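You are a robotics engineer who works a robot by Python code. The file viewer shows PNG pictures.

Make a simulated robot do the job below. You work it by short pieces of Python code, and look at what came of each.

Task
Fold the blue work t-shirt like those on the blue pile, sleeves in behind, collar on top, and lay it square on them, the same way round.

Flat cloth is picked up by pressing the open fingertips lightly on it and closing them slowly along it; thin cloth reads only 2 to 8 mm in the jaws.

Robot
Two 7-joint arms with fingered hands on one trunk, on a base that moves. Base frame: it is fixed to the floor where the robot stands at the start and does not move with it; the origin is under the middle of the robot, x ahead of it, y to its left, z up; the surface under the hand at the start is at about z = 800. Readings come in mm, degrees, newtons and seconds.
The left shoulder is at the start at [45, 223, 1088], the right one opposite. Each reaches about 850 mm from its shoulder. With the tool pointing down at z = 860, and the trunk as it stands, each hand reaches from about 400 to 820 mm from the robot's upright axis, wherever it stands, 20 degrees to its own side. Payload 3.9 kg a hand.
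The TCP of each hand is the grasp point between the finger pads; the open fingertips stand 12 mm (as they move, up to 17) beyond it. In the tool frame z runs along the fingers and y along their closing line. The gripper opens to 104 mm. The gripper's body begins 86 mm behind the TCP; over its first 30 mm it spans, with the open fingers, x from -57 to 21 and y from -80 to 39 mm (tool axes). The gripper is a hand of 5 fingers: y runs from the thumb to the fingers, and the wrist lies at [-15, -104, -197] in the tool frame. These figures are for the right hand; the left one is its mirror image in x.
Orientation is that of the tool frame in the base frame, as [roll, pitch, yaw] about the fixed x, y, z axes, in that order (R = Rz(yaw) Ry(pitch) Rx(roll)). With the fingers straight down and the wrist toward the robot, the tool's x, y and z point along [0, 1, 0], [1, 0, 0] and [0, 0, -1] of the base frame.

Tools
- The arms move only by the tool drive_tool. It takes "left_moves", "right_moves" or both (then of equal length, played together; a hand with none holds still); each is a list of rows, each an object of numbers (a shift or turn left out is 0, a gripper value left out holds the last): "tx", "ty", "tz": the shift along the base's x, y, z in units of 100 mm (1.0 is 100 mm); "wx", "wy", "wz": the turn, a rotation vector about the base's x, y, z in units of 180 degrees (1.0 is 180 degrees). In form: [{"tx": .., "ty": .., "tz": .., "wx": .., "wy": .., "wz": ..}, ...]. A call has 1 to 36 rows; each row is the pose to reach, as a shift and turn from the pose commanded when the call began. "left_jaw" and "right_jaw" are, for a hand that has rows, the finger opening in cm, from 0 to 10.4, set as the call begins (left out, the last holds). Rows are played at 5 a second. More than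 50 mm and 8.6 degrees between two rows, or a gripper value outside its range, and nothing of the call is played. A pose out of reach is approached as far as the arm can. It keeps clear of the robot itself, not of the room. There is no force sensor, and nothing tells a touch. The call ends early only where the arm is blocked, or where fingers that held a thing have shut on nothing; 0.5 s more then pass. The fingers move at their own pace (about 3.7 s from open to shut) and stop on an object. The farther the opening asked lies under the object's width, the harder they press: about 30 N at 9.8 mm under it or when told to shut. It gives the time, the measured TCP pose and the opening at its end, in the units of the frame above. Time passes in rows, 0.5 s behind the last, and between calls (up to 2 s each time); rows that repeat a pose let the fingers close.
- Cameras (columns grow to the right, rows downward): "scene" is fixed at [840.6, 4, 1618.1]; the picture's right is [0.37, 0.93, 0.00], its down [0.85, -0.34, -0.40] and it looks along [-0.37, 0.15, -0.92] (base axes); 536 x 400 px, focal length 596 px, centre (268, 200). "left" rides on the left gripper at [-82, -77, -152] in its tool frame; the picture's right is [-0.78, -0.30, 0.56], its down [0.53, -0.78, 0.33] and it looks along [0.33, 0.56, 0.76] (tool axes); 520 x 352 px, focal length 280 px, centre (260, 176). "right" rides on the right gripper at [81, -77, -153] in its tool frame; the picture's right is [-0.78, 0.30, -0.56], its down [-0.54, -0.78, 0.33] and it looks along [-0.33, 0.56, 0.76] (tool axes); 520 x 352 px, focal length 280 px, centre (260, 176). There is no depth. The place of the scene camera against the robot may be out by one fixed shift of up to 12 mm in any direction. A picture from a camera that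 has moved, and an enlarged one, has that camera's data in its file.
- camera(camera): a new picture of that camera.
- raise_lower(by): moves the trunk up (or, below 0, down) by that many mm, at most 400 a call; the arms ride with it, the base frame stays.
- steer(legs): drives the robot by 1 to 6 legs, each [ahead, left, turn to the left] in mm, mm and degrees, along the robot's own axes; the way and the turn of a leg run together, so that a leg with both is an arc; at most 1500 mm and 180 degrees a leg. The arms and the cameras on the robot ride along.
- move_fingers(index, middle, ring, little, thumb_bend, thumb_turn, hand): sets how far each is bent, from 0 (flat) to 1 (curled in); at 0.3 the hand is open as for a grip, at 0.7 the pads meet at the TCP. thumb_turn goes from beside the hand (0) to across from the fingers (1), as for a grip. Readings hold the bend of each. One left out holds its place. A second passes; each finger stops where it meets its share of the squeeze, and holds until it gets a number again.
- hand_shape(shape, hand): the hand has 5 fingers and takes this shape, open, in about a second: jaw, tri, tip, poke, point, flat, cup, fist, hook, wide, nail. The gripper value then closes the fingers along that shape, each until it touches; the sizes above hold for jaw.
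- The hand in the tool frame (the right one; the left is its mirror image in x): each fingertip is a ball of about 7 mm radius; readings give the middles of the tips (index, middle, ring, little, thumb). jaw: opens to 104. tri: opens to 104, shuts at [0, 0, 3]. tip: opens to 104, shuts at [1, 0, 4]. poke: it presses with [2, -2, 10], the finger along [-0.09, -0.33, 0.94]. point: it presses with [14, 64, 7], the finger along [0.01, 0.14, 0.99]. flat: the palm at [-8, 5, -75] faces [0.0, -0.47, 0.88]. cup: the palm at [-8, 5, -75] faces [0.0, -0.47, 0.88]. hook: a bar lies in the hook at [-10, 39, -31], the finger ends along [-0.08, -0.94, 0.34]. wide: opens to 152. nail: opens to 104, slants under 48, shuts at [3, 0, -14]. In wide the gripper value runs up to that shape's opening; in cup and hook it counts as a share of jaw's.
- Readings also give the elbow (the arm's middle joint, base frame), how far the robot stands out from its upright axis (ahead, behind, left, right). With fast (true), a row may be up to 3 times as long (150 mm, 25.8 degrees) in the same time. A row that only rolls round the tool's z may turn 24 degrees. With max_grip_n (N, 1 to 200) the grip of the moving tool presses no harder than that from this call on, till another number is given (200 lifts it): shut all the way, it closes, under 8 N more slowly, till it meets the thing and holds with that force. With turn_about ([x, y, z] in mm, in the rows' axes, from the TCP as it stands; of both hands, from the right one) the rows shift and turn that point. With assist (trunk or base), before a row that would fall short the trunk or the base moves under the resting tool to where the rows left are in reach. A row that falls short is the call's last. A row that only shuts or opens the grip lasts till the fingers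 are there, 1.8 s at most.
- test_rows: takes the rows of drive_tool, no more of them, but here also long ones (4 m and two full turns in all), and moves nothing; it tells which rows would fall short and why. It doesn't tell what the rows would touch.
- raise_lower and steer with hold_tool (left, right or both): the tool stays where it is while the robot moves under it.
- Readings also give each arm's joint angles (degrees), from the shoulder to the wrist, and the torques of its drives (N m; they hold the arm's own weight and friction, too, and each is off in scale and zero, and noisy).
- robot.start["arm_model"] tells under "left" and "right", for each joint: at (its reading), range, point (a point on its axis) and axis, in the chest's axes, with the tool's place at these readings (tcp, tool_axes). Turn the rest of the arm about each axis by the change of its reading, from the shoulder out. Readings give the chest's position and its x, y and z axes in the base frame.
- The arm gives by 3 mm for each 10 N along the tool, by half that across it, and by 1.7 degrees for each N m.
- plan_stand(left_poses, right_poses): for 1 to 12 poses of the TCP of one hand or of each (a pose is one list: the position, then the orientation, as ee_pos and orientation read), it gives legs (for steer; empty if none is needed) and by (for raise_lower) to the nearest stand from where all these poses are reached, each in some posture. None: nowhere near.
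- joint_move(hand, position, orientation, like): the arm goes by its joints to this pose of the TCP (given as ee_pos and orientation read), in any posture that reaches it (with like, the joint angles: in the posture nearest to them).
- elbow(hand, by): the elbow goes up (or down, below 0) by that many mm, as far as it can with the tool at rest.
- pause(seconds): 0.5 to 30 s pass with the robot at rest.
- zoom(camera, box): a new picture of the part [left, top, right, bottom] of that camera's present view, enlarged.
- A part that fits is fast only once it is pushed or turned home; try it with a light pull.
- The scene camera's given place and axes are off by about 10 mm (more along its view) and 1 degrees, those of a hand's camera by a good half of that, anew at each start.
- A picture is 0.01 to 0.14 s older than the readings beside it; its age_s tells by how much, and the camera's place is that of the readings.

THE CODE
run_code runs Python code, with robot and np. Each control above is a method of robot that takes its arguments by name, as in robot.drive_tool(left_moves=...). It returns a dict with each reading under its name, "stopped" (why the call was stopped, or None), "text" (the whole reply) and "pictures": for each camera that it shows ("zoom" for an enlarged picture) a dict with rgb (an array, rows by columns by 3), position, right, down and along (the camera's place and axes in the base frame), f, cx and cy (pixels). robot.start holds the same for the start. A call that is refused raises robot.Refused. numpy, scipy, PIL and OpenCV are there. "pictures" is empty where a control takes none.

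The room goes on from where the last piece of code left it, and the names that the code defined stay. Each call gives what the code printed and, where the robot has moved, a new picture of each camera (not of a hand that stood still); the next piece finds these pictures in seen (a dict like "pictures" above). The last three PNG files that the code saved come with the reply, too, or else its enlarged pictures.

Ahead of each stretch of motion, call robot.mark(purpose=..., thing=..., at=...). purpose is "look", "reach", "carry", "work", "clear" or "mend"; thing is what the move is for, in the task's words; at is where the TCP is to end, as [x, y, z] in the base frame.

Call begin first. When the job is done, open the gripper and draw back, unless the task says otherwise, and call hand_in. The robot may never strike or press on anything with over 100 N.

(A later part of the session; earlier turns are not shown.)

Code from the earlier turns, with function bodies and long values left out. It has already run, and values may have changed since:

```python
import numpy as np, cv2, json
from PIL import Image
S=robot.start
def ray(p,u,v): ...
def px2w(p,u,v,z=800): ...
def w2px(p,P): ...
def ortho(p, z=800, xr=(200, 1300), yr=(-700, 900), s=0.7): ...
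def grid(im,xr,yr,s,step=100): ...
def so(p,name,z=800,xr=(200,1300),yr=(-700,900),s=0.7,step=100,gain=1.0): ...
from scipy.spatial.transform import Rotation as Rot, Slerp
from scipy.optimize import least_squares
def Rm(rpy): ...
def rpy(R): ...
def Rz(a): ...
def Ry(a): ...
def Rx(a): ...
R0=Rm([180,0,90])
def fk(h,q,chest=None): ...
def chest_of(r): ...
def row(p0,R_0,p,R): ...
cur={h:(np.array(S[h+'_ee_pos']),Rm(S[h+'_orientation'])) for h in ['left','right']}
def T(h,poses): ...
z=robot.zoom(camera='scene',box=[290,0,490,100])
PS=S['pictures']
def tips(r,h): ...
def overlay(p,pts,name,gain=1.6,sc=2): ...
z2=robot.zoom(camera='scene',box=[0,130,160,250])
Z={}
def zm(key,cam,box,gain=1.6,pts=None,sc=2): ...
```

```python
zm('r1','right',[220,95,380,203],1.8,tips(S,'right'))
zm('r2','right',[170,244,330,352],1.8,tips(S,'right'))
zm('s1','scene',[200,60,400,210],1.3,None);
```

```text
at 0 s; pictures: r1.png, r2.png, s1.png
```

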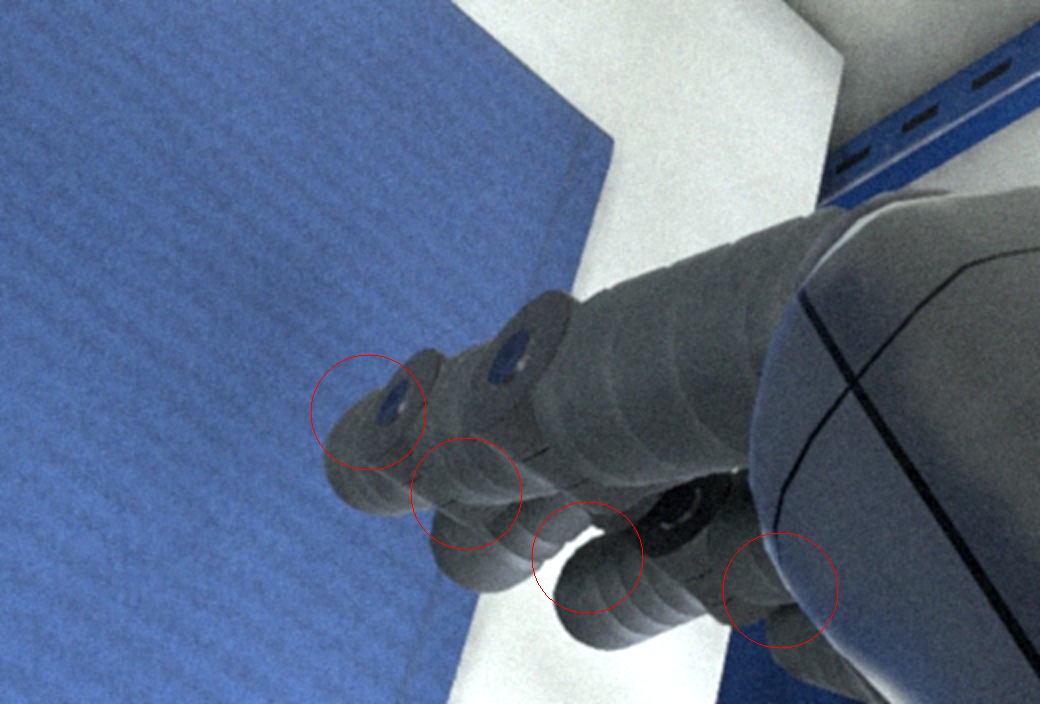

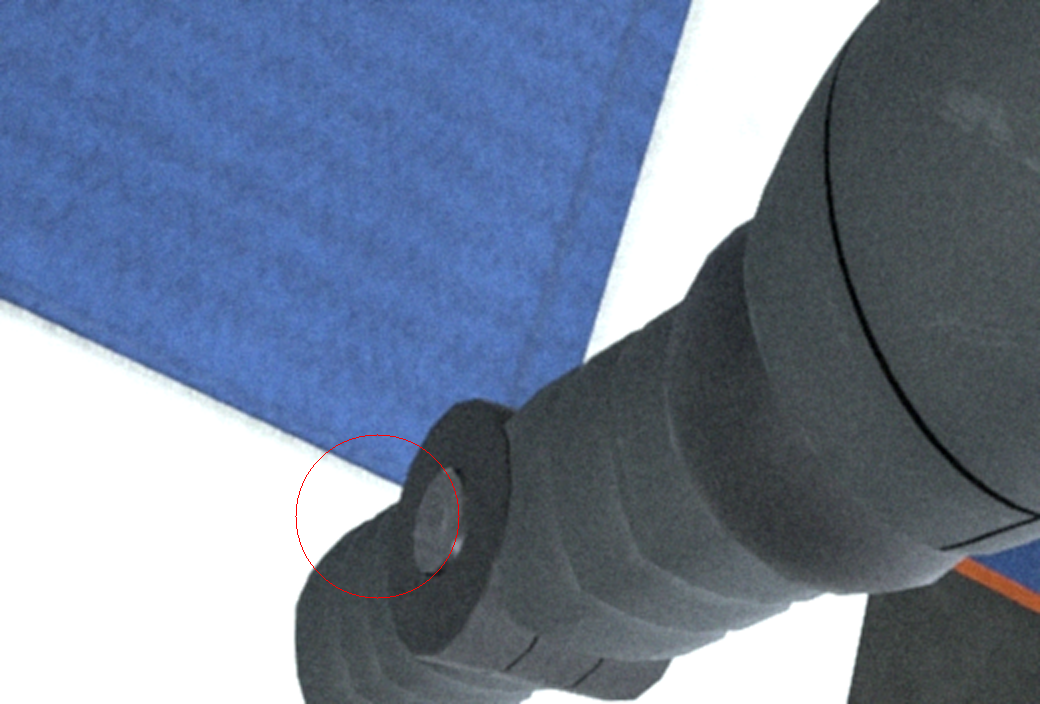

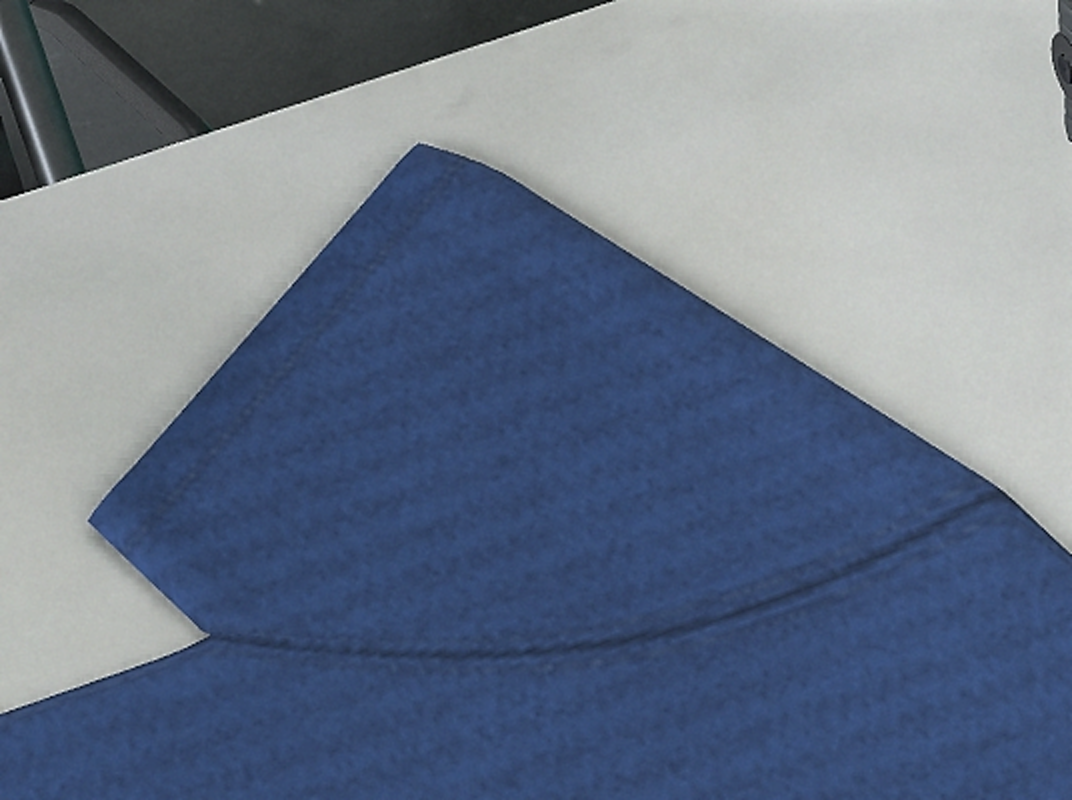

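```python
Z['s_l']=z['pictures']['zoom']; Z['s_r']=z2['pictures']['zoom']
OBS=[]  # (cam, picture, u, v, id or xyz, sigma_mrad)
def ob(cam,p,uv,what,sc=2,sig=2.0): OBS.append((cam,{k:v for k,v in p.items() if k!='rgb'},uv[0]/sc,uv[1]/sc,what,sig))
tl=tips(S,'left'); tr=tips(S,'right')
ob('left',Z['l1'],(343,214),tl[0],sig=6);ob('left',Z['l1'],(243,292),tl[1],sig=6);ob('left',Z['l1'],(125,345),tl[2],sig=6);ob('left',Z['l2'],(485,520),tl[4],sig=10)
ob('right',Z['r1'],(382,456),tr[0],sig=6);ob('right',Z['r1'],(485,538),tr[1],sig=6);ob('right',Z['r1'],(608,595),tr[2],sig=6);ob('right',Z['r2'],(378,625),tr[4],sig=10)
ob('scene',Z['s_l'],(619,452),tl[0]);ob('scene',Z['s_l'],(872,305),tl[3],sig=3);ob('scene',Z['s_l'],(400,3),tl[4],sig=3);ob('scene',Z['s_r'],(178,540),tr[0])
ob('left',Z['l1'],(372,99),'neck_f');ob('left',Z['l1'],(555,565),'neck_n');ob('left',Z['l2'],(697,175),'sh_n')
ob('left',Z['l3'],(283,176),'cuffo_f');ob('left',Z['l3'],(667,19),'cuffi_f');ob('left',Z['l3'],(678,133),'pit_f');ob('left',Z['l3'],(181,632),'sh_f')
ob('right',Z['r1'],(613,139),'hem_f');ob('right',Z['r2'],(530,548),'hem_n',sig=6)
ob('scene',Z['s1'],(419,143),'cuffo_n');ob('scene',Z['s1'],(89,520),'cuffi_n');ob('scene',Z['s1'],(208,635),'pit_n');ob('scene',Z['s1'],(1003,490),'sh_n')
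ob('scene',PS['scene'],(452,210.5),'neck_n',1,3);ob('scene',PS['scene'],(514,325),'neck_f',1,3)
CAL={c:np.zeros(6) for c in ['scene','left','right']}
def corr(p,cam,c=None):
    c=CAL[cam] if c is None else c
    A=np.array([p['right'],p['down'],p['along']]).T
    A2=A@Rot.from_rotvec(c[3:]/1000).as_matrix()
    q=dict(p); q['position']=np.array(p['position'])+A@c[:3]; q['right'],q['down'],q['along']=A2.T
    return q
def bundle(zprior=(803,6),free_z=()):
    ids=sorted({o[4] for o in OBS if isinstance(o[4],str)})
    x0=[np.zeros(18),[zprior[0]]]
    for i in ids:
        o=[o for o in OBS if isinstance(o[4],str) and o[4]==i][0]; x0.append(px2w(o[1],o[2],o[3],803))
    x0=np.concatenate(x0); cams=['scene','left','right']
    def f(x):
        r=[]
        for k,c in enumerate(cams):
            r+=list(x[6*k:6*k+3]/(10 if c=='scene' else 4))+list(x[6*k+3:6*k+6]/(13 if c=='scene' else 8))
        r.append((x[18]-zprior[0])/zprior[1])
        for j,i in enumerate(ids): r.append((x[19+3*j+2]-x[18])/(100 if i.startswith('P') else 2.0))
        for cam,p,u,v,w,sig in OBS:
            P=x[19+3*ids.index(w):][:3] if isinstance(w,str) else w
            k=cams.index(cam); q=w2px(corr(p,cam,x[6*k:6*k+6]),P)
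            r+=[(q[0]-u)/p['f']*1000/sig,(q[1]-v)/p['f']*1000/sig]
        return np.array(r)
    s=least_squares(f,x0,loss='soft_l1'); x=s.x
    for k,c in enumerate(cams): CAL[c]=x[6*k:6*k+6]; print(c,np.round(CAL[c],1))
    PT={i:x[19+3*j:][:3] for j,i in enumerate(ids)}
    print('z',x[18],'cost',s.cost, 'max',np.abs(s.fun).max())
    for i in ids: print(i,np.round(PT[i],1))
    return PT,s
PT,s=bundle()
def campose(h,p,R):
    q=PS[h]; R_=Rm(S[h+'_orientation']); p_=np.array(S[h+'_ee_pos']); D=R@R_.T
    o=dict(q); o['position']=np.array(p)+D@(q['position']-p_)
    for k in ['right','down','along']: o[k]=D@q[k]
    return corr(o,h)
pile=np.array([[460,420,845],[800,420,845],[800,700,845],[460,700,845]])
for p,yaw in [((400,230,1000),0),((400,230,1000),30),((400,250,1040),45),((400,300,1040),45),((380,200,950),-30),((380,200,1000),-20),((380,250,1050),-20)]:
    print(p,yaw,np.round(w2px(campose('left',p,Rz(yaw)@R0),pile)[:,:2]).tolist())
```

```text
scene [-12.    0.7   2.3  -6.   -6.   -2.9]
left [-7.9 -2.2 -3.2  2.4 -0.4  2. ]
right [-1.  -4.7  5.7  2.4 -1.6 -0. ]
z 803.7778323663882 cost 4.915480145006184 max 1.9791381113205462
cuffi_f [1012.1   65.2  803.8]
cuffi_n [417.9  69.5 803.8]
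cuffo_f [1095.3  196.4  803.8]
cuffo_n [334.5 205.2 803.8]
hem_f [ 955.8 -333.7  803.8]
hem_n [ 462.3 -330.7  803.8]
neck_f [807.7 359.7 803.6]
neck_n [628.1 362.1 803.7]
pit_f [962.2  86.7 803.8]
pit_n [464.6  88.5 803.8]
sh_f [926.2 312.5 803.8]
sh_n [506.9 316.9 804.2]
(400, 230, 1000) 0 [[209.0, 276.0], [177.0, 119.0], [100.0, 188.0], [96.0, 342.0]]
(400, 230, 1000) 30 [[223.0, 206.0], [253.0, 35.0], [163.0, 75.0], [124.0, 208.0]]
(400, 250, 1040) 45 [[263.0, 187.0], [326.0, 12.0], [222.0, 34.0], [168.0, 163.0]]
(400, 300, 1040) 45 [[288.0, 193.0], [352.0, 6.0], [236.0, 31.0], [181.0, 166.0]]
(380, 200, 950) -30 [[171.0, 373.0], [94.0, 222.0], [20.0, 344.0], [46.0, 576.0]]
(380, 200, 1000) -20 [[195.0, 332.0], [132.0, 189.0], [61.0, 284.0], [83.0, 463.0]]
(380, 250, 1050) -20 [[239.0, 305.0], [164.0, 179.0], [96.0, 269.0], [132.0, 429.0]]
at 0 s; pictures: none, as the robot has not moved
```

```python
def T2(l,r):
    return robot.test_rows(left_moves=[row(*cur['left'],p,R) for p,R in l],right_moves=[row(*cur['right'],p,R) for p,R in r])['text']
def short(t): return t.split('\n')[0][:230]
for yaw in [30,15,0,-15,-30]:
  for x in [370,390]:
    R=Rz(yaw)@R0
    print(yaw,x,short(T('left',[([420,240,1020],Rz(30)@R0),([x,185,870],R),([x,185,812],R),([430,185,920],R),([570,185,980],R0),([700,185,920],R0),([760,185,830],R0)])))
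print(T('right',[([490,-305,900],R0),([490,-305,812],R0),([570,-305,870],R0),([650,-305,820],R0)]))
```

```text
30 370 every row is in reach
30 390 every row is in reach
15 370 left hand would fall short: row 2, 3 (row 2: joint 4 at its end (1 is at the shoulder); short by 28.0 mm and 3.0 degrees; another posture of the arm reaches the last pose; with assist the robot looks for a place from which the row
15 390 every row is in reach
0 370 left hand would fall short: row 2, 3 (row 2: joint 4 at its end (1 is at the shoulder); short by 42.0 mm and 8.0 degrees; another posture of the arm reaches the last pose; with assist the robot looks for a place from which the row
0 390 every row is in reach
-15 370 left hand would fall short: row 2, 3 (row 2: joint 4 at its end (1 is at the shoulder); short by 38.0 mm and 10.0 degrees; another posture of the arm reaches the last pose; with assist the robot looks for a place from which the ro
-15 390 every row is in reach
-30 370 every row is in reach
-30 390 every row is in reach
every row is in reach
right fingertips at the last pose, as now bent (base frame): [[707.0, -299.0, 818.0], [708.0, -316.0, 817.0], [708.0, -333.0, 821.0], [706.0, -348.0, 840.0], [590.0, -306.0, 819.0]]
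at 0 s; pictures: scene
```

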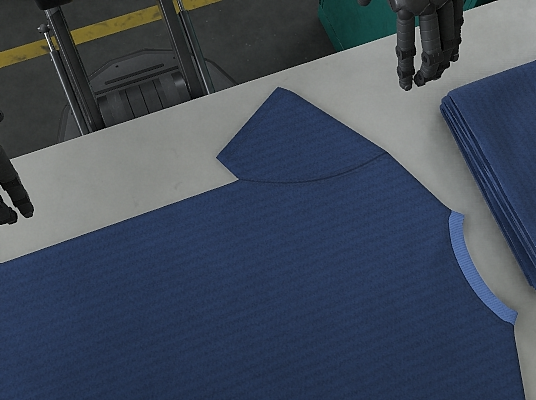

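```python
last=S
def resample(way,start,n=None,step=40,astep=7):
    # way: list of (p,R); returns evenly timed poses
    P=[np.array(start[0],float)]+[np.array(p,float) for p,_ in way]; Rs=Rot.from_matrix([start[1]]+[R for _,R in way])
    d=[max(np.linalg.norm(P[i+1]-P[i])/step,np.degrees((Rs[i+1]*Rs[i].inv()).magnitude())/astep,1e-6) for i in range(len(P)-1)]
    t=np.r_[0,np.cumsum(d)]
    if n is None: return int(np.ceil(t[-1]))
    ts=np.linspace(0,t[-1],n+1)[1:]; ts[-1]=t[-1]; sl=Slerp(t,Rs); P=np.array(P)
    return [(np.array([np.interp(x,t,P[:,k]) for k in range(3)]),sl(x).as_matrix()) for x in ts]
def rep(r):
    print('t',r.get('time'),'stopped',r['stopped'])
    for h in ['left','right']:
        print(h,r[h+'_ee_pos'],r[h+'_orientation'],'w',r[h+'_gripper_width'],'err',np.round(np.array(r[h+'_ee_pos'])-cur[h][0],1),'q',r[h+'_joint angles'])
    print('base',r['robot x, y, heading'],'chest',r['chest position'],r['chest axes'][0],'travel',r['trunk travel left (down, up)'])
def play(L=None,Rr=None,lj=None,rj=None,test=False,**kw):
    global last
    a={}
    if L: a['left_moves']=[row(*cur['left'],p,R) for p,R in L]
    if Rr: a['right_moves']=[row(*cur['right'],p,R) for p,R in Rr]
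    if test: return robot.test_rows(**a)['text']
    if lj is not None: a['left_jaw']=lj
    if rj is not None: a['right_jaw']=rj
    r=robot.drive_tool(**a,**kw); last=r
    if L: cur['left']=(np.array(L[-1][0],float),L[-1][1])
    if Rr: cur['right']=(np.array(Rr[-1][0],float),Rr[-1][1])
    rep(r)
    if r['stopped']: print(r['text'])
    return r
def go(L=None,Rr=None,step=40,astep=7,n=None,**kw):
    if n is None: n=max([resample(w,cur[h],None,step,astep) for w,h in ((L,'left'),(Rr,'right')) if w])
    return play(resample(L,cur['left'],n,step,astep) if L else None,resample(Rr,cur['right'],n,step,astep) if Rr else None,**kw)
def sync(r):
    for h in ['left','right']: cur[h]=(np.array(r[h+'_ee_pos']),Rm(r[h+'_orientation']))
robot.mark(purpose='reach',thing='near sleeve and near hem corner of the blue work t-shirt',at=[395,183,812])
r=go([((408,235,1015),Rz(36)@R0)],[((498,-285,920),R0)],step=30,lj=4.8,rj=4.8)
print(r['text'])
```

```text
t 2.5 stopped None
left [406.9, 233.9, 1016.2] [179.7, 0.1, 125.9] w 46.4 err [-1.1 -1.1  1.2] q [116.4, 53.7, -83.9, 131.3, 77.3, -112.1, 106.0]
right [496.8, -285.9, 921.2] [180.0, 0.0, 89.8] w 48.0 err [-1.2 -0.9  1.2] q [92.2, 67.9, -78.6, 118.6, -117.3, 73.7, -126.8]
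base [-2.5, 2.1, -0.1] chest [5.6, -0.4, 1093.3] [0.9928, 0.0001, -0.1198] travel [-208.0, 183.0]
time: 2.5
left_ee_pos: [406.9, 233.9, 1016.2]
left_orientation: [179.7, 0.1, 125.9]
left_gripper_width: 46.4
left_shape: jaw
left_bend: [0.51, 0.52, 0.51, 0.51, 0.53, 1.0]
left_fingertips: [[-5.9, 30.3, 4.5], [11.1, 30.9, 4.1], [27.0, 31.5, -0.8], [42.1, 33.4, -11.7], [0.6, -30.8, 2.3]]
left_joint angles: [116.4, 53.7, -83.9, 131.3, 77.3, -112.1, 106.0]
left_joint torques: [11.25, -2.84, 6.33, -1.71, -0.59, -0.35, 0.11]
left_elbow: [241.0, 475.0, 1162.0]
right_ee_pos: [496.8, -285.9, 921.2]
right_orientation: [180.0, 0.0, 89.8]
right_gripper_width: 48.0
right_shape: jaw
right_bend: [0.52, 0.52, 0.51, 0.51, 0.51, 1.0]
right_fingertips: [[6.6, 30.8, 3.3], [-10.4, 30.4, 3.7], [-27.9, 31.8, 0.0], [-42.4, 33.5, -11.9], [0.6, -32.2, 3.0]]
right_joint angles: [92.2, 67.9, -78.6, 118.6, -117.3, 73.7, -126.8]
right_joint torques: [10.6, 0.8, 5.53, -0.03, -0.51, -0.33, 0.36]
right_elbow: [185.0, -519.0, 1082.0]
left joints allow a turn about the tool's z of: [260.0, -90.0]
right joints allow a turn about the tool's z of: [320.0, -30.0]
trunk travel left (down, up): [-208.0, 183.0]
robot x, y, heading: [-2.5, 2.1, -0.1]
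stands out: [560.0, 410.0, 540.0, 590.0]
chest position: [5.6, -0.4, 1093.3]
chest axes: [[0.9928, 0.0001, -0.1198], [0.0, 1.0, 0.0004], [0.1198, -0.0003, 0.9928]]
at 3 s; pictures: scene, right, left
```

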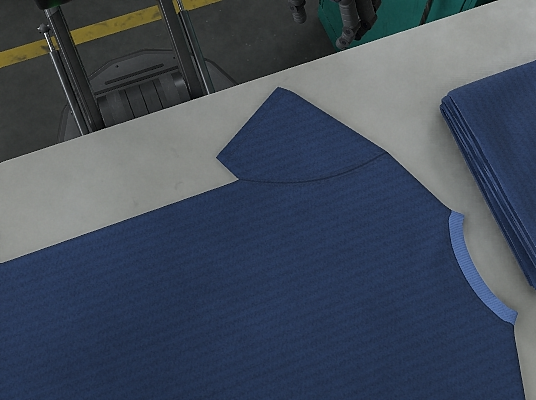

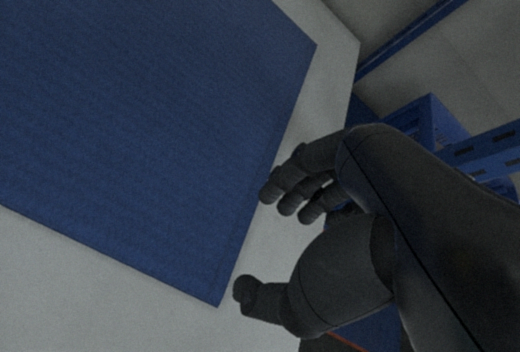

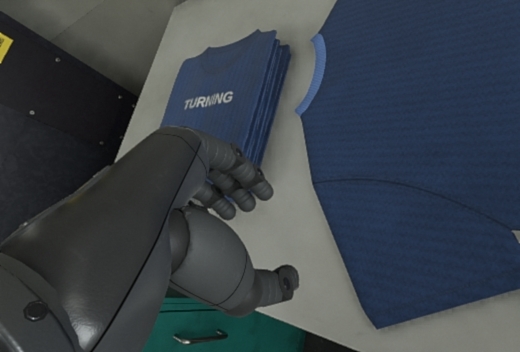

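```python
P1=dict(seen)
zm('l4','left',[140,15,340,150],1.8)
zm('l5','left',[300,165,520,340],1.5)
zm('r3','right',[170,10,400,330],2.0,tips(last,'right'));
```

```text
at 3 s; pictures: l4.png, l5.png, r3.png
```

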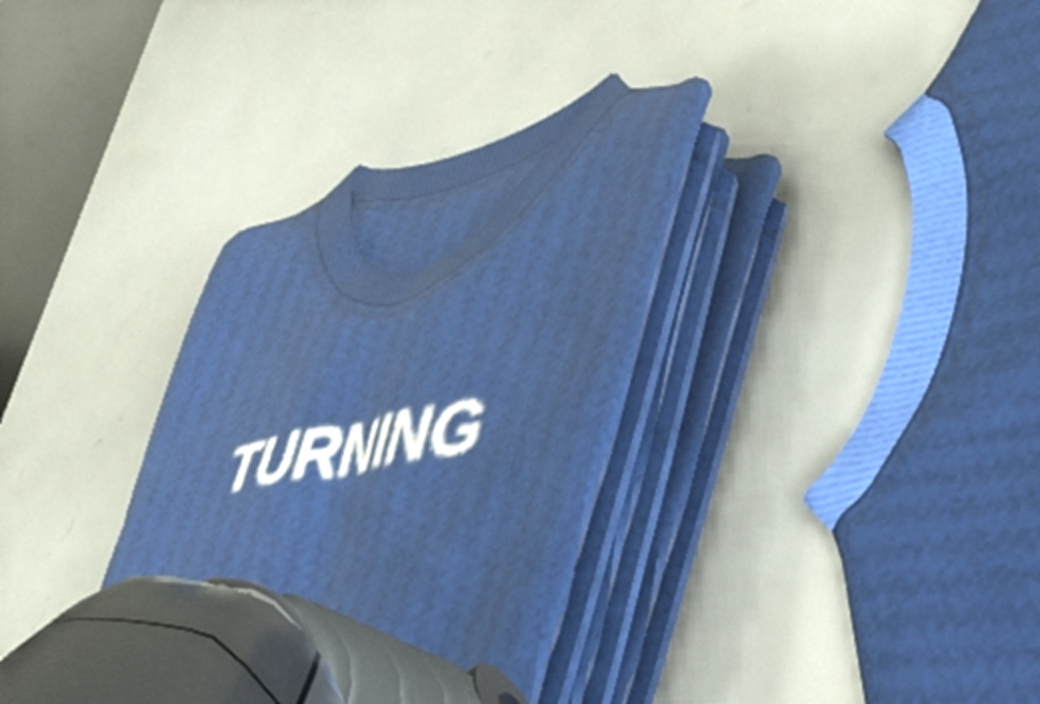

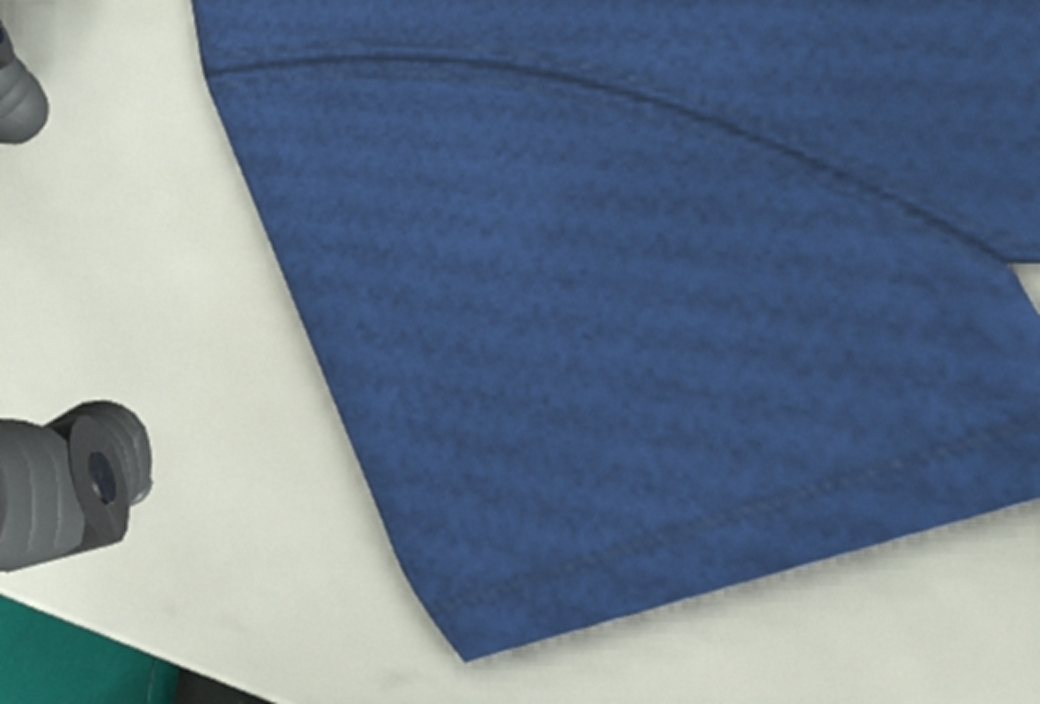

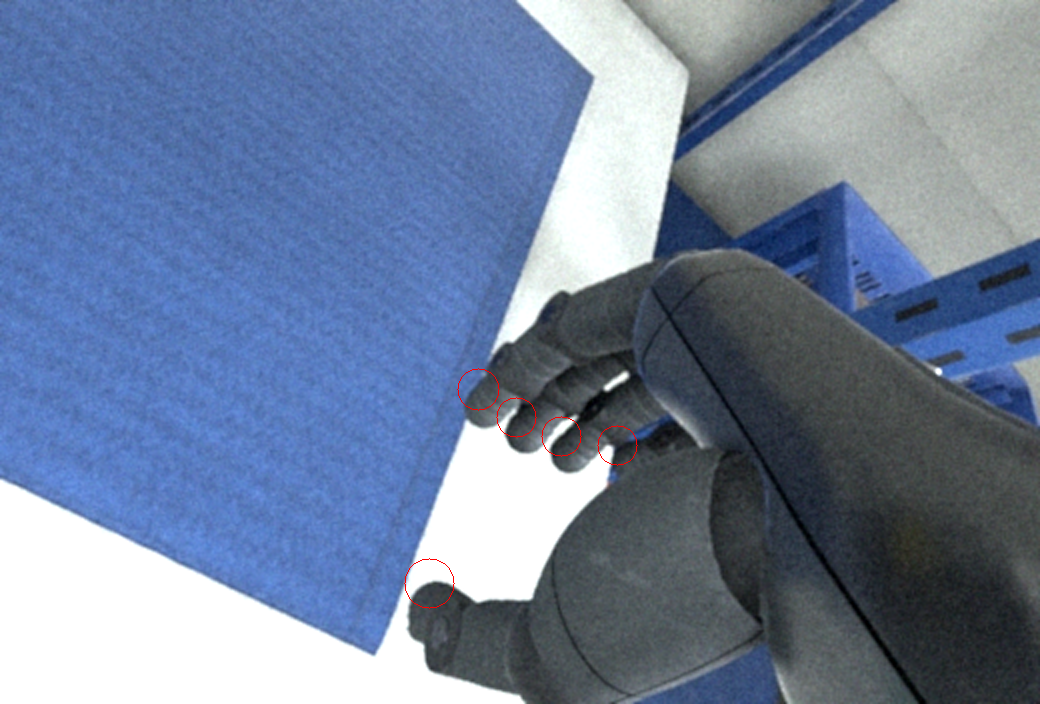

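```python
ob('left',Z['l4'],(925,95),'neck_f');ob('left',Z['l4'],(833,531),'neck_n')
ob('left',Z['l5'],(207,75),'sh_n');ob('left',Z['l5'],(465,661),'cuffo_n');ob('left',Z['l5'],(1010,264),'pit_n')
ob('right',Z['r3'],(594,76),'hem_f');ob('right',Z['r3'],(375,655),'hem_n');ob('right',Z['r3'],(690,73),'tab_c');ob('right',Z['r1'],(842,60),'tab_c')
t=tips(last,'right')
ob('right',Z['r3'],(486,407),t[0],sig=6);ob('right',Z['r3'],(526,433),t[1],sig=6);ob('right',Z['r3'],(571,453),t[2],sig=6);ob('right',Z['r3'],(434,606),t[4],sig=10)
PT,s=bundle()
pl=corr(Z['l4'],'left')
for zz in (830,840,850):
    print(zz,[np.round(px2w(pl,u/2,v/2,zz)[:2]).tolist() for u,v in [(702,78),(614,73),(360,166),(230,240),(105,585),(535,690)]])
print('bottom',[np.round(px2w(pl,u/2,v/2,803)[:2]).tolist() for u,v in [(787,208),(655,700)]])
zm('s2','scene',[430,60,536,140],1.7)
ps=corr(Z['s2'],'scene')
for zz in (830,840,850):
    print(zz,[np.round(px2w(ps,u/2,v/2,zz)[:2]).tolist() for u,v in [(187,338),(215,310),(500,797),(1068,3)]])
print('bottom',[np.round(px2w(ps,u/2,v/2,805)[:2]).tolist() for u,v in [(108,470),(260,797)]])
so(corr(P1['left'],'left'),'o_left.png',z=845,xr=(350,950),yr=(300,900),s=1.5,gain=1.5)
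so(corr(P1['right'],'right'),'o_right.png',z=803,gain=1.8)
```

```text
scene [-13.2  -3.6   2.1 -13.1  -4.   -3.5]
left [-7.9 -1.6 -4.2  5.6 -1.3 -0.9]
right [-1.8 -3.3  5.4  8.2  0.  -1.3]
z 802.9652425784718 cost 9.208951438320545 max 1.963922569044992
cuffi_f [1018.3   63.6  803. ]
cuffi_n [420.   69.4 803. ]
cuffo_f [1102.2  196.1  803. ]
cuffo_n [338.4 205.1 803.4]
hem_f [ 961.2 -333.4  803.2]
hem_n [ 465.8 -327.1  803.2]
neck_f [809.7 360.3 802.8]
neck_n [629.5 362.2 802.6]
pit_f [967.6  85.3 803. ]
pit_n [467.   88.9 803.1]
sh_f [930.5 312.9 803. ]
sh_n [508.2 316.3 802.8]
tab_c [1114.2 -440.8  802.7]
830 [[823.0, 445.0], [843.0, 493.0], [844.0, 645.0], [826.0, 733.0], [631.0, 738.0], [563.0, 451.0]]
840 [[810.0, 436.0], [830.0, 483.0], [831.0, 630.0], [813.0, 716.0], [624.0, 720.0], [558.0, 441.0]]
850 [[798.0, 426.0], [817.0, 472.0], [818.0, 615.0], [801.0, 698.0], [617.0, 703.0], [553.0, 432.0]]
bottom [[774.0, 411.0], [570.0, 420.0]]
830 [[462.0, 437.0], [459.0, 443.0], [551.0, 442.0], [459.0, 596.0]]
840 [[467.0, 431.0], [464.0, 437.0], [554.0, 436.0], [464.0, 588.0]]
850 [[472.0, 425.0], [469.0, 432.0], [558.0, 430.0], [468.0, 581.0]]
bottom [[468.0, 427.0], [528.0, 422.0]]
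at 3 s; pictures: s2.png, o_left.png, o_right.png
```

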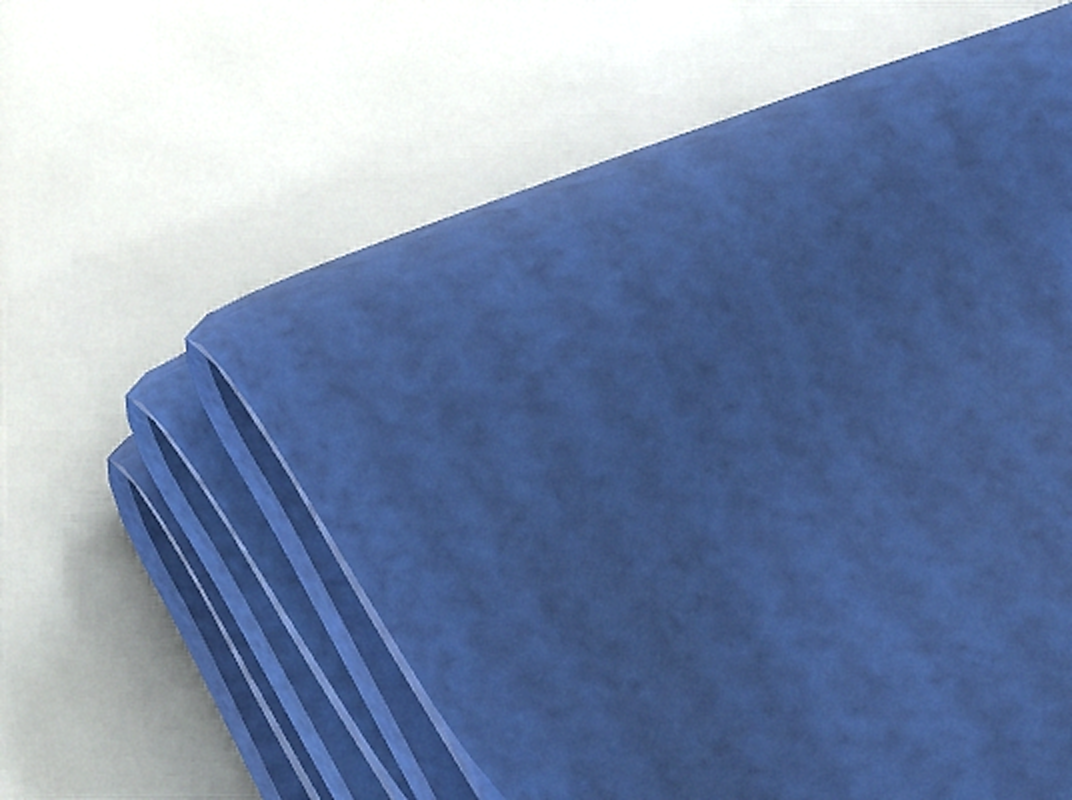

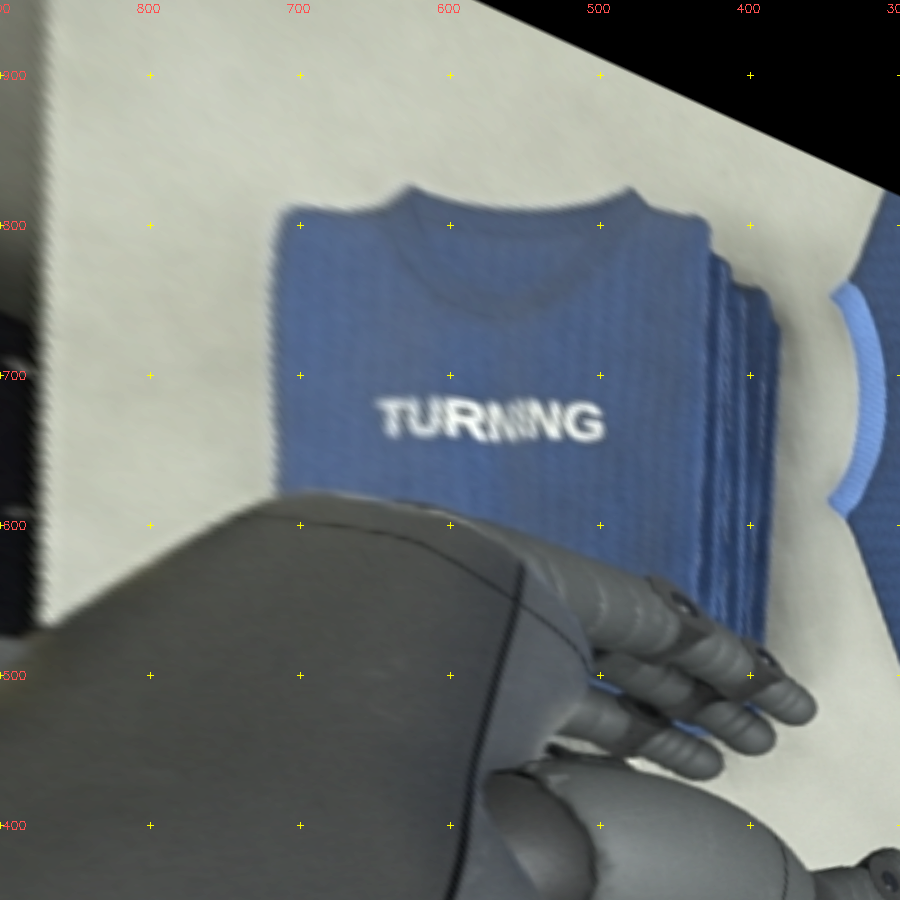

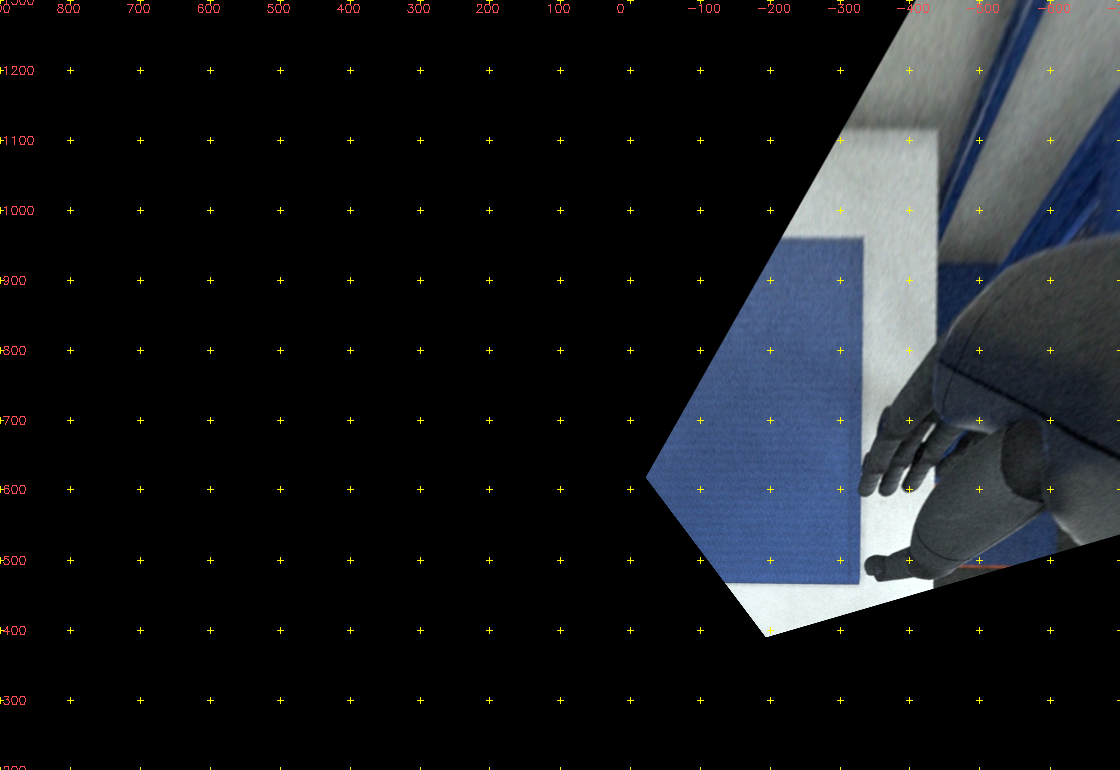

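```python
RL=Rz(31)@R0
gl=np.array([399,184,811.]); gr=np.array([507,-293,811.])
L=resample([(gl+[2,8,70],RL),(gl+[0,0,22],RL)],cur['left'],6)+[(gl+[0,0,10],RL),(gl+[0,0,3],RL),(gl,RL)]
Rr=resample([(gr+[0,0,22],R0)],cur['right'],6)+[(gr+[0,0,10],R0),(gr+[0,0,3],R0),(gr,R0)]
print(play(L,Rr,test=True))
r=play(L,Rr)
print(r['left_fingertips'],r['right_fingertips'],r['left_joint torques'],r['right_joint torques'])
```

```text
every row is in reach
left fingertips at the last pose, as now bent (base frame): [[428.0, 194.0, 808.0], [419.0, 209.0, 808.0], [411.0, 223.0, 812.0], [405.0, 237.0, 824.0], [371.0, 168.0, 809.0]]
right fingertips at the last pose, as now bent (base frame): [[537.0, -287.0, 808.0], [537.0, -304.0, 808.0], [538.0, -320.0, 812.0], [540.0, -335.0, 824.0], [474.0, -293.0, 809.0]]
t 4.8 stopped None
left [397.6, 182.5, 813.7] [179.7, 0.1, 121.0] w 46.4 err [-1.4 -1.5  2.7] q [98.9, 43.4, -110.4, 135.3, 46.9, -97.5, 126.1]
right [505.5, -293.9, 813.7] [179.8, 0.0, 89.8] w 48.0 err [-1.5 -0.9  2.7] q [79.8, 67.3, -84.1, 115.0, -131.3, 60.9, -122.0]
base [-2.5, 2.1, -0.1] chest [5.4, -0.6, 1092.3] [0.9927, 0.0001, -0.1205] travel [-208.0, 183.0]
[[-5.9, 30.3, 4.5], [11.1, 30.9, 4.1], [27.0, 31.5, -0.8], [42.1, 33.4, -11.7], [1.0, -31.8, 2.7]] [[6.6, 30.8, 3.3], [-10.4, 30.4, 3.7], [-27.9, 31.8, 0.0], [-42.4, 33.5, -11.9], [0.6, -32.2, 3.0]] [10.71, -0.36, 5.27, 0.84, -0.19, -0.27, 0.07] [9.11, 2.32, 4.22, 0.38, -0.42, -0.17, 0.36]
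at 5 s; pictures: scene, right, left
```

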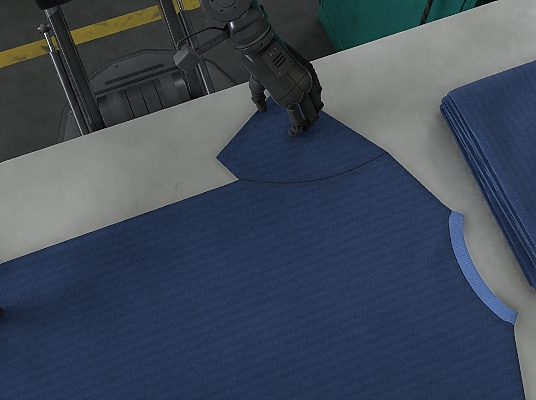

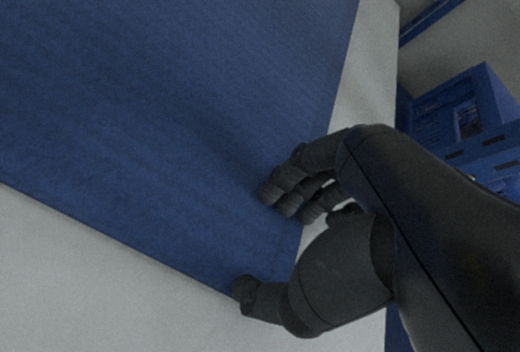

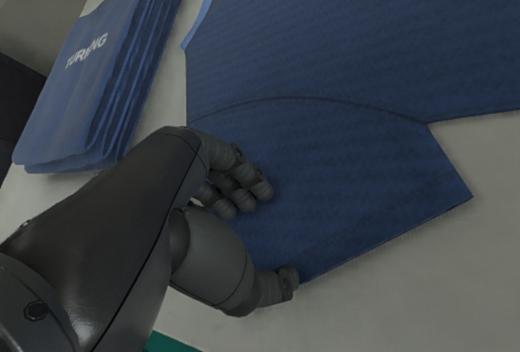

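```python
P2=dict(seen)
zm('l6','left',[190,140,480,336],2.0)
zm('r4','right',[150,140,400,330],2.4)
zm('s3','scene',[205,70,345,175],2.0);
print(robot.camera(camera='scene').keys())
```

```text
dict_keys(['stopped', 'text', 'taken', 'pictures'])
at 5 s; pictures: l6.png, r4.png, s3.png
```

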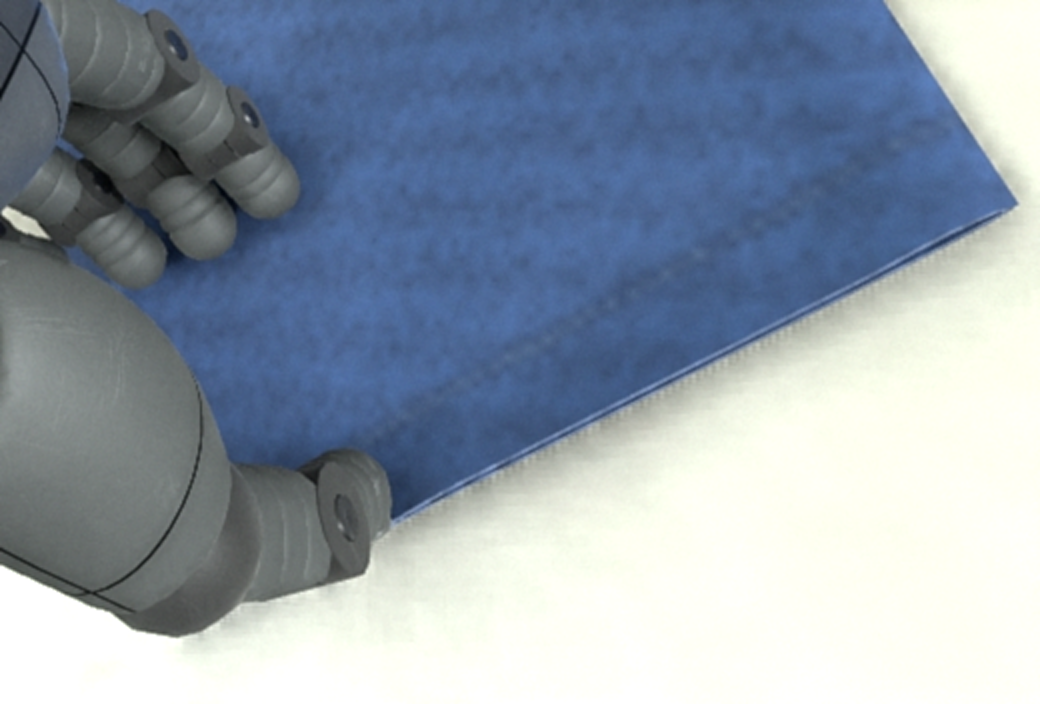

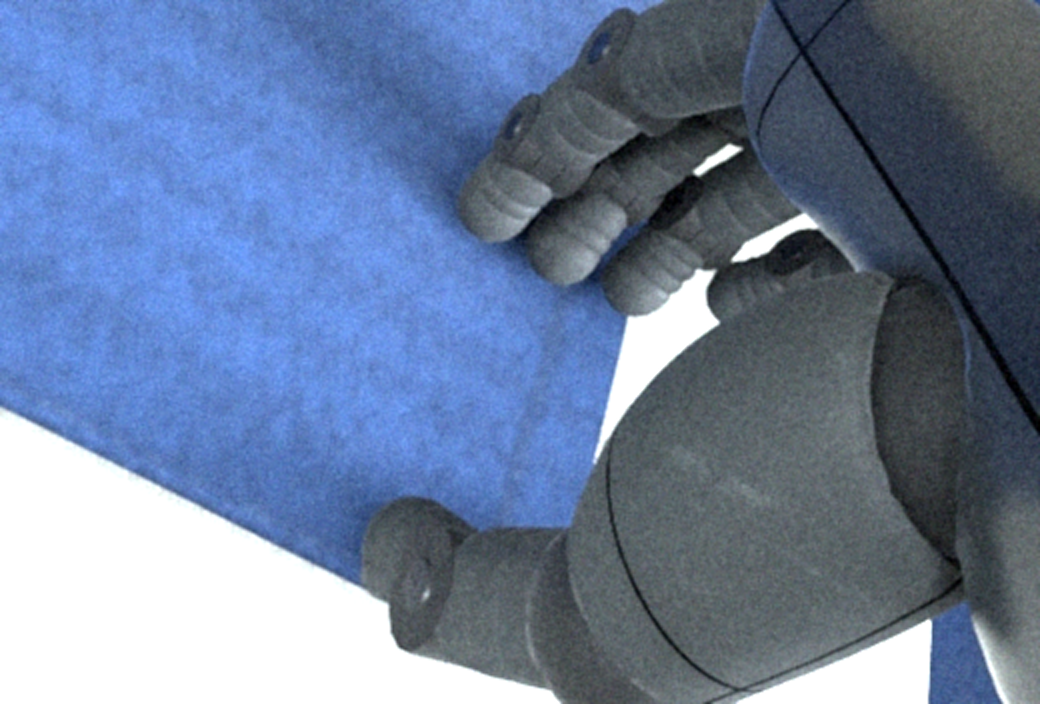

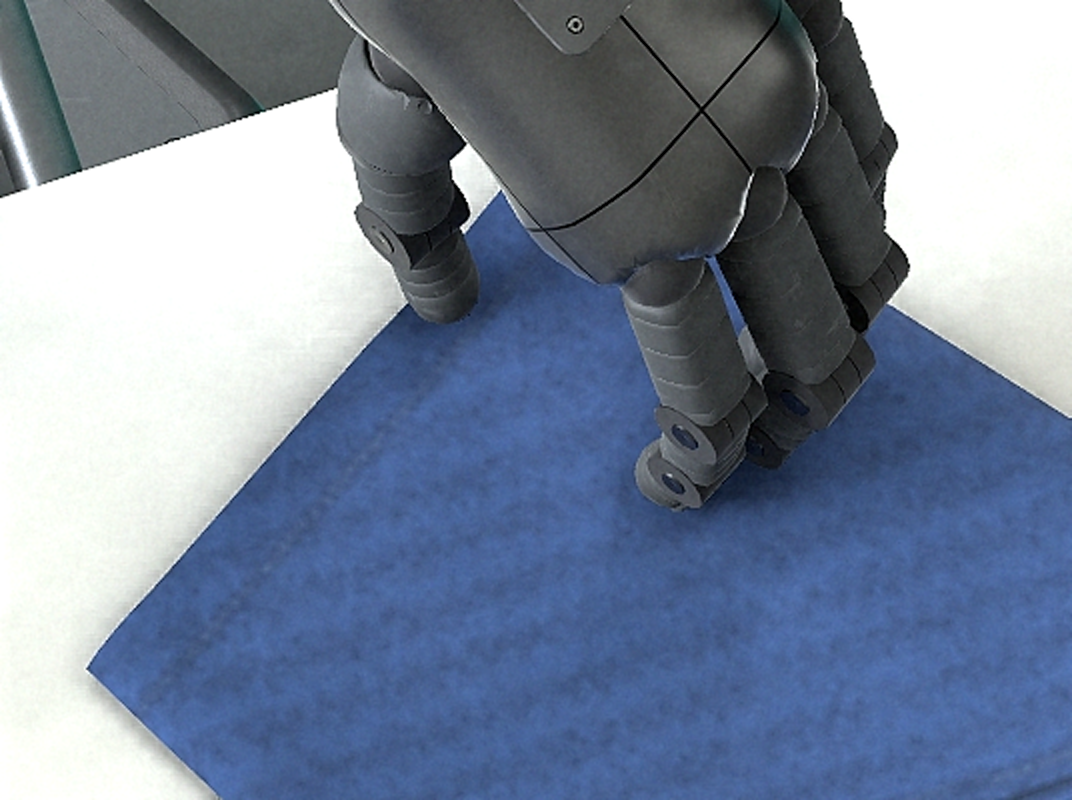

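```python
t=tips(last,'left')
ob('left',Z['l6'],(1017,204),'cuffi_n');ob('left',P2['left'],(428,124),'pit_n',1,3)
ob('left',Z['l6'],(268,187),t[0],sig=5);ob('left',Z['l6'],(203,229),t[1],sig=5);ob('left',Z['l6'],(135,257),t[2],sig=5)
ob('scene',Z['s3'],(443,288),t[4]);ob('scene',Z['s3'],(670,474),t[0])
t=tips(last,'right')
ob('right',Z['r4'],(495,205),t[0],sig=5);ob('right',Z['r4'],(562,248),t[1],sig=5);ob('right',Z['r4'],(638,280),t[2],sig=5)
PT,s=bundle(zprior=(803,20))
print(tips(last,'left'),tips(last,'right'))
# rack posts: bearings
for p,uv in [(corr(PS['right'],'right'),[(350,122),(519,12)]),(corr(P1['right'],'right'),[(358,78),(462,2)]),(corr(P2['right'],'right'),[(400,42),(462,2)]),(corr(P1['right'],'right'),[(440,150),(519,122)]),(corr(P1['right'],'right'),[(480,183),(519,170)]),(corr(P2['right'],'right'),[(440,148),(519,113)])]:
    print(np.round(p['position']),[round(float(np.degrees(np.arctan2(*ray(p,*q)[1][1::-1]))),1) for q in uv])
```

```text
scene [-13.3  -4.7   2.4 -14.9  -3.7  -3.4]
left [-8.6 -2.1 -3.7  5.1  2.  -1.5]
right [-2.1 -3.6  5.1  7.5 -0.  -0.8]
z 802.9688001603457 cost 12.126479118354403 max 2.1555348829042815
cuffi_f [1017.4   62.9  803. ]
cuffi_n [422.1  69.7 803.7]
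cuffo_f [1100.4  195.1  803. ]
cuffo_n [338.9 204.8 803.3]
hem_f [ 960.7 -333.2  803.2]
hem_n [ 465.6 -326.7  803.2]
neck_f [809.7 359.5 802.6]
neck_n [629.6 361.4 802.6]
pit_f [966.9  84.6 803. ]
pit_n [467.6  88.3 802.7]
sh_f [929.3 311.7 803. ]
sh_n [508.5 315.7 802.7]
tab_c [1113.5 -440.6  802.7]
[[426.63463207 193.05380089 809.36901544]
 [418.39113384 207.93416583 809.74248034]
 [410.68993515 221.86624502 814.61779656]
 [404.48274042 235.7749377  825.5012244 ]
 [369.84211075 166.98217252 810.8317924 ]] [[ 536.33418209 -287.40759183  810.50753217]
 [ 535.87624214 -304.40609688  810.10613834]
 [ 537.20222335 -321.91083206  813.81100272]
 [ 538.8100497  -336.4165328   825.71686432]
 [ 473.31295863 -293.18764192  810.5876193 ]]
[ 409.  -74. 1216.] [-30.8, -29.8]
[ 426. -202. 1069.] [-24.1, -24.1]
[ 434. -211.  961.] [-23.3, -24.1]
[ 426. -202. 1069.] [-43.6, -44.0]
[ 426. -202. 1069.] [-51.1, -50.8]
[ 434. -211.  961.] [-43.3, -42.8]
at 5 s; pictures: none, as the robot has not moved
```

```python
robot.mark(purpose='reach',thing='near sleeve and near hem corner of the blue work t-shirt',at=[414,193,809])
dl=RL[:,1]; dr=R0[:,1]
fr=[0,0.08,0.2,0.33,0.46,0.59,0.72,0.85,0.95,1,1]
L=[(gl+dl*17*f+[0,0,-2.3],RL) for f in fr]; Rr=[(gr+dr*17*f+[0,0,-2.3],R0) for f in fr]
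r=play(L,Rr,lj=0,rj=0)
print(r['left_fingertips'],r['right_fingertips'],r['left_bend'],r['right_bend'])
zm('l7','left',[170,130,460,326],2.0)
zm('r5','right',[150,140,400,330],2.4)
zm('s4','scene',[205,70,405,220],1.6);
```

```text
t 7.5 stopped None
left [411.4, 190.7, 813.7] [179.8, 0.3, 120.9] w 0.0 err [-2.2 -2.1  5. ] q [99.2, 45.2, -110.2, 133.1, 46.4, -95.1, 122.9]
right [522.1, -293.5, 814.1] [179.8, 0.0, 89.8] w 0.0 err [-1.9 -0.5  5.4] q [80.2, 65.0, -83.7, 111.2, -130.0, 60.5, -123.9]
base [-2.5, 2.1, -0.1] chest [4.6, -0.5, 1092.2] [0.9928, 0.0001, -0.1198] travel [-208.0, 183.0]
[[-6.5, 2.7, 4.0], [9.7, 2.7, 3.8], [27.2, 0.3, 1.6], [42.8, 2.6, -11.8], [0.7, -11.4, 3.6]] [[4.7, 1.6, 3.5], [-10.6, 4.4, 4.3], [-27.0, -1.1, 0.4], [-42.7, 0.5, -11.7], [-0.8, -12.2, 4.3]] [0.7, 0.71, 0.72, 0.72, 0.69, 1.0] [0.7, 0.71, 0.72, 0.72, 0.7, 1.0]
at 8 s; pictures: scene, right, left, l7.png, r5.png, s4.png
```

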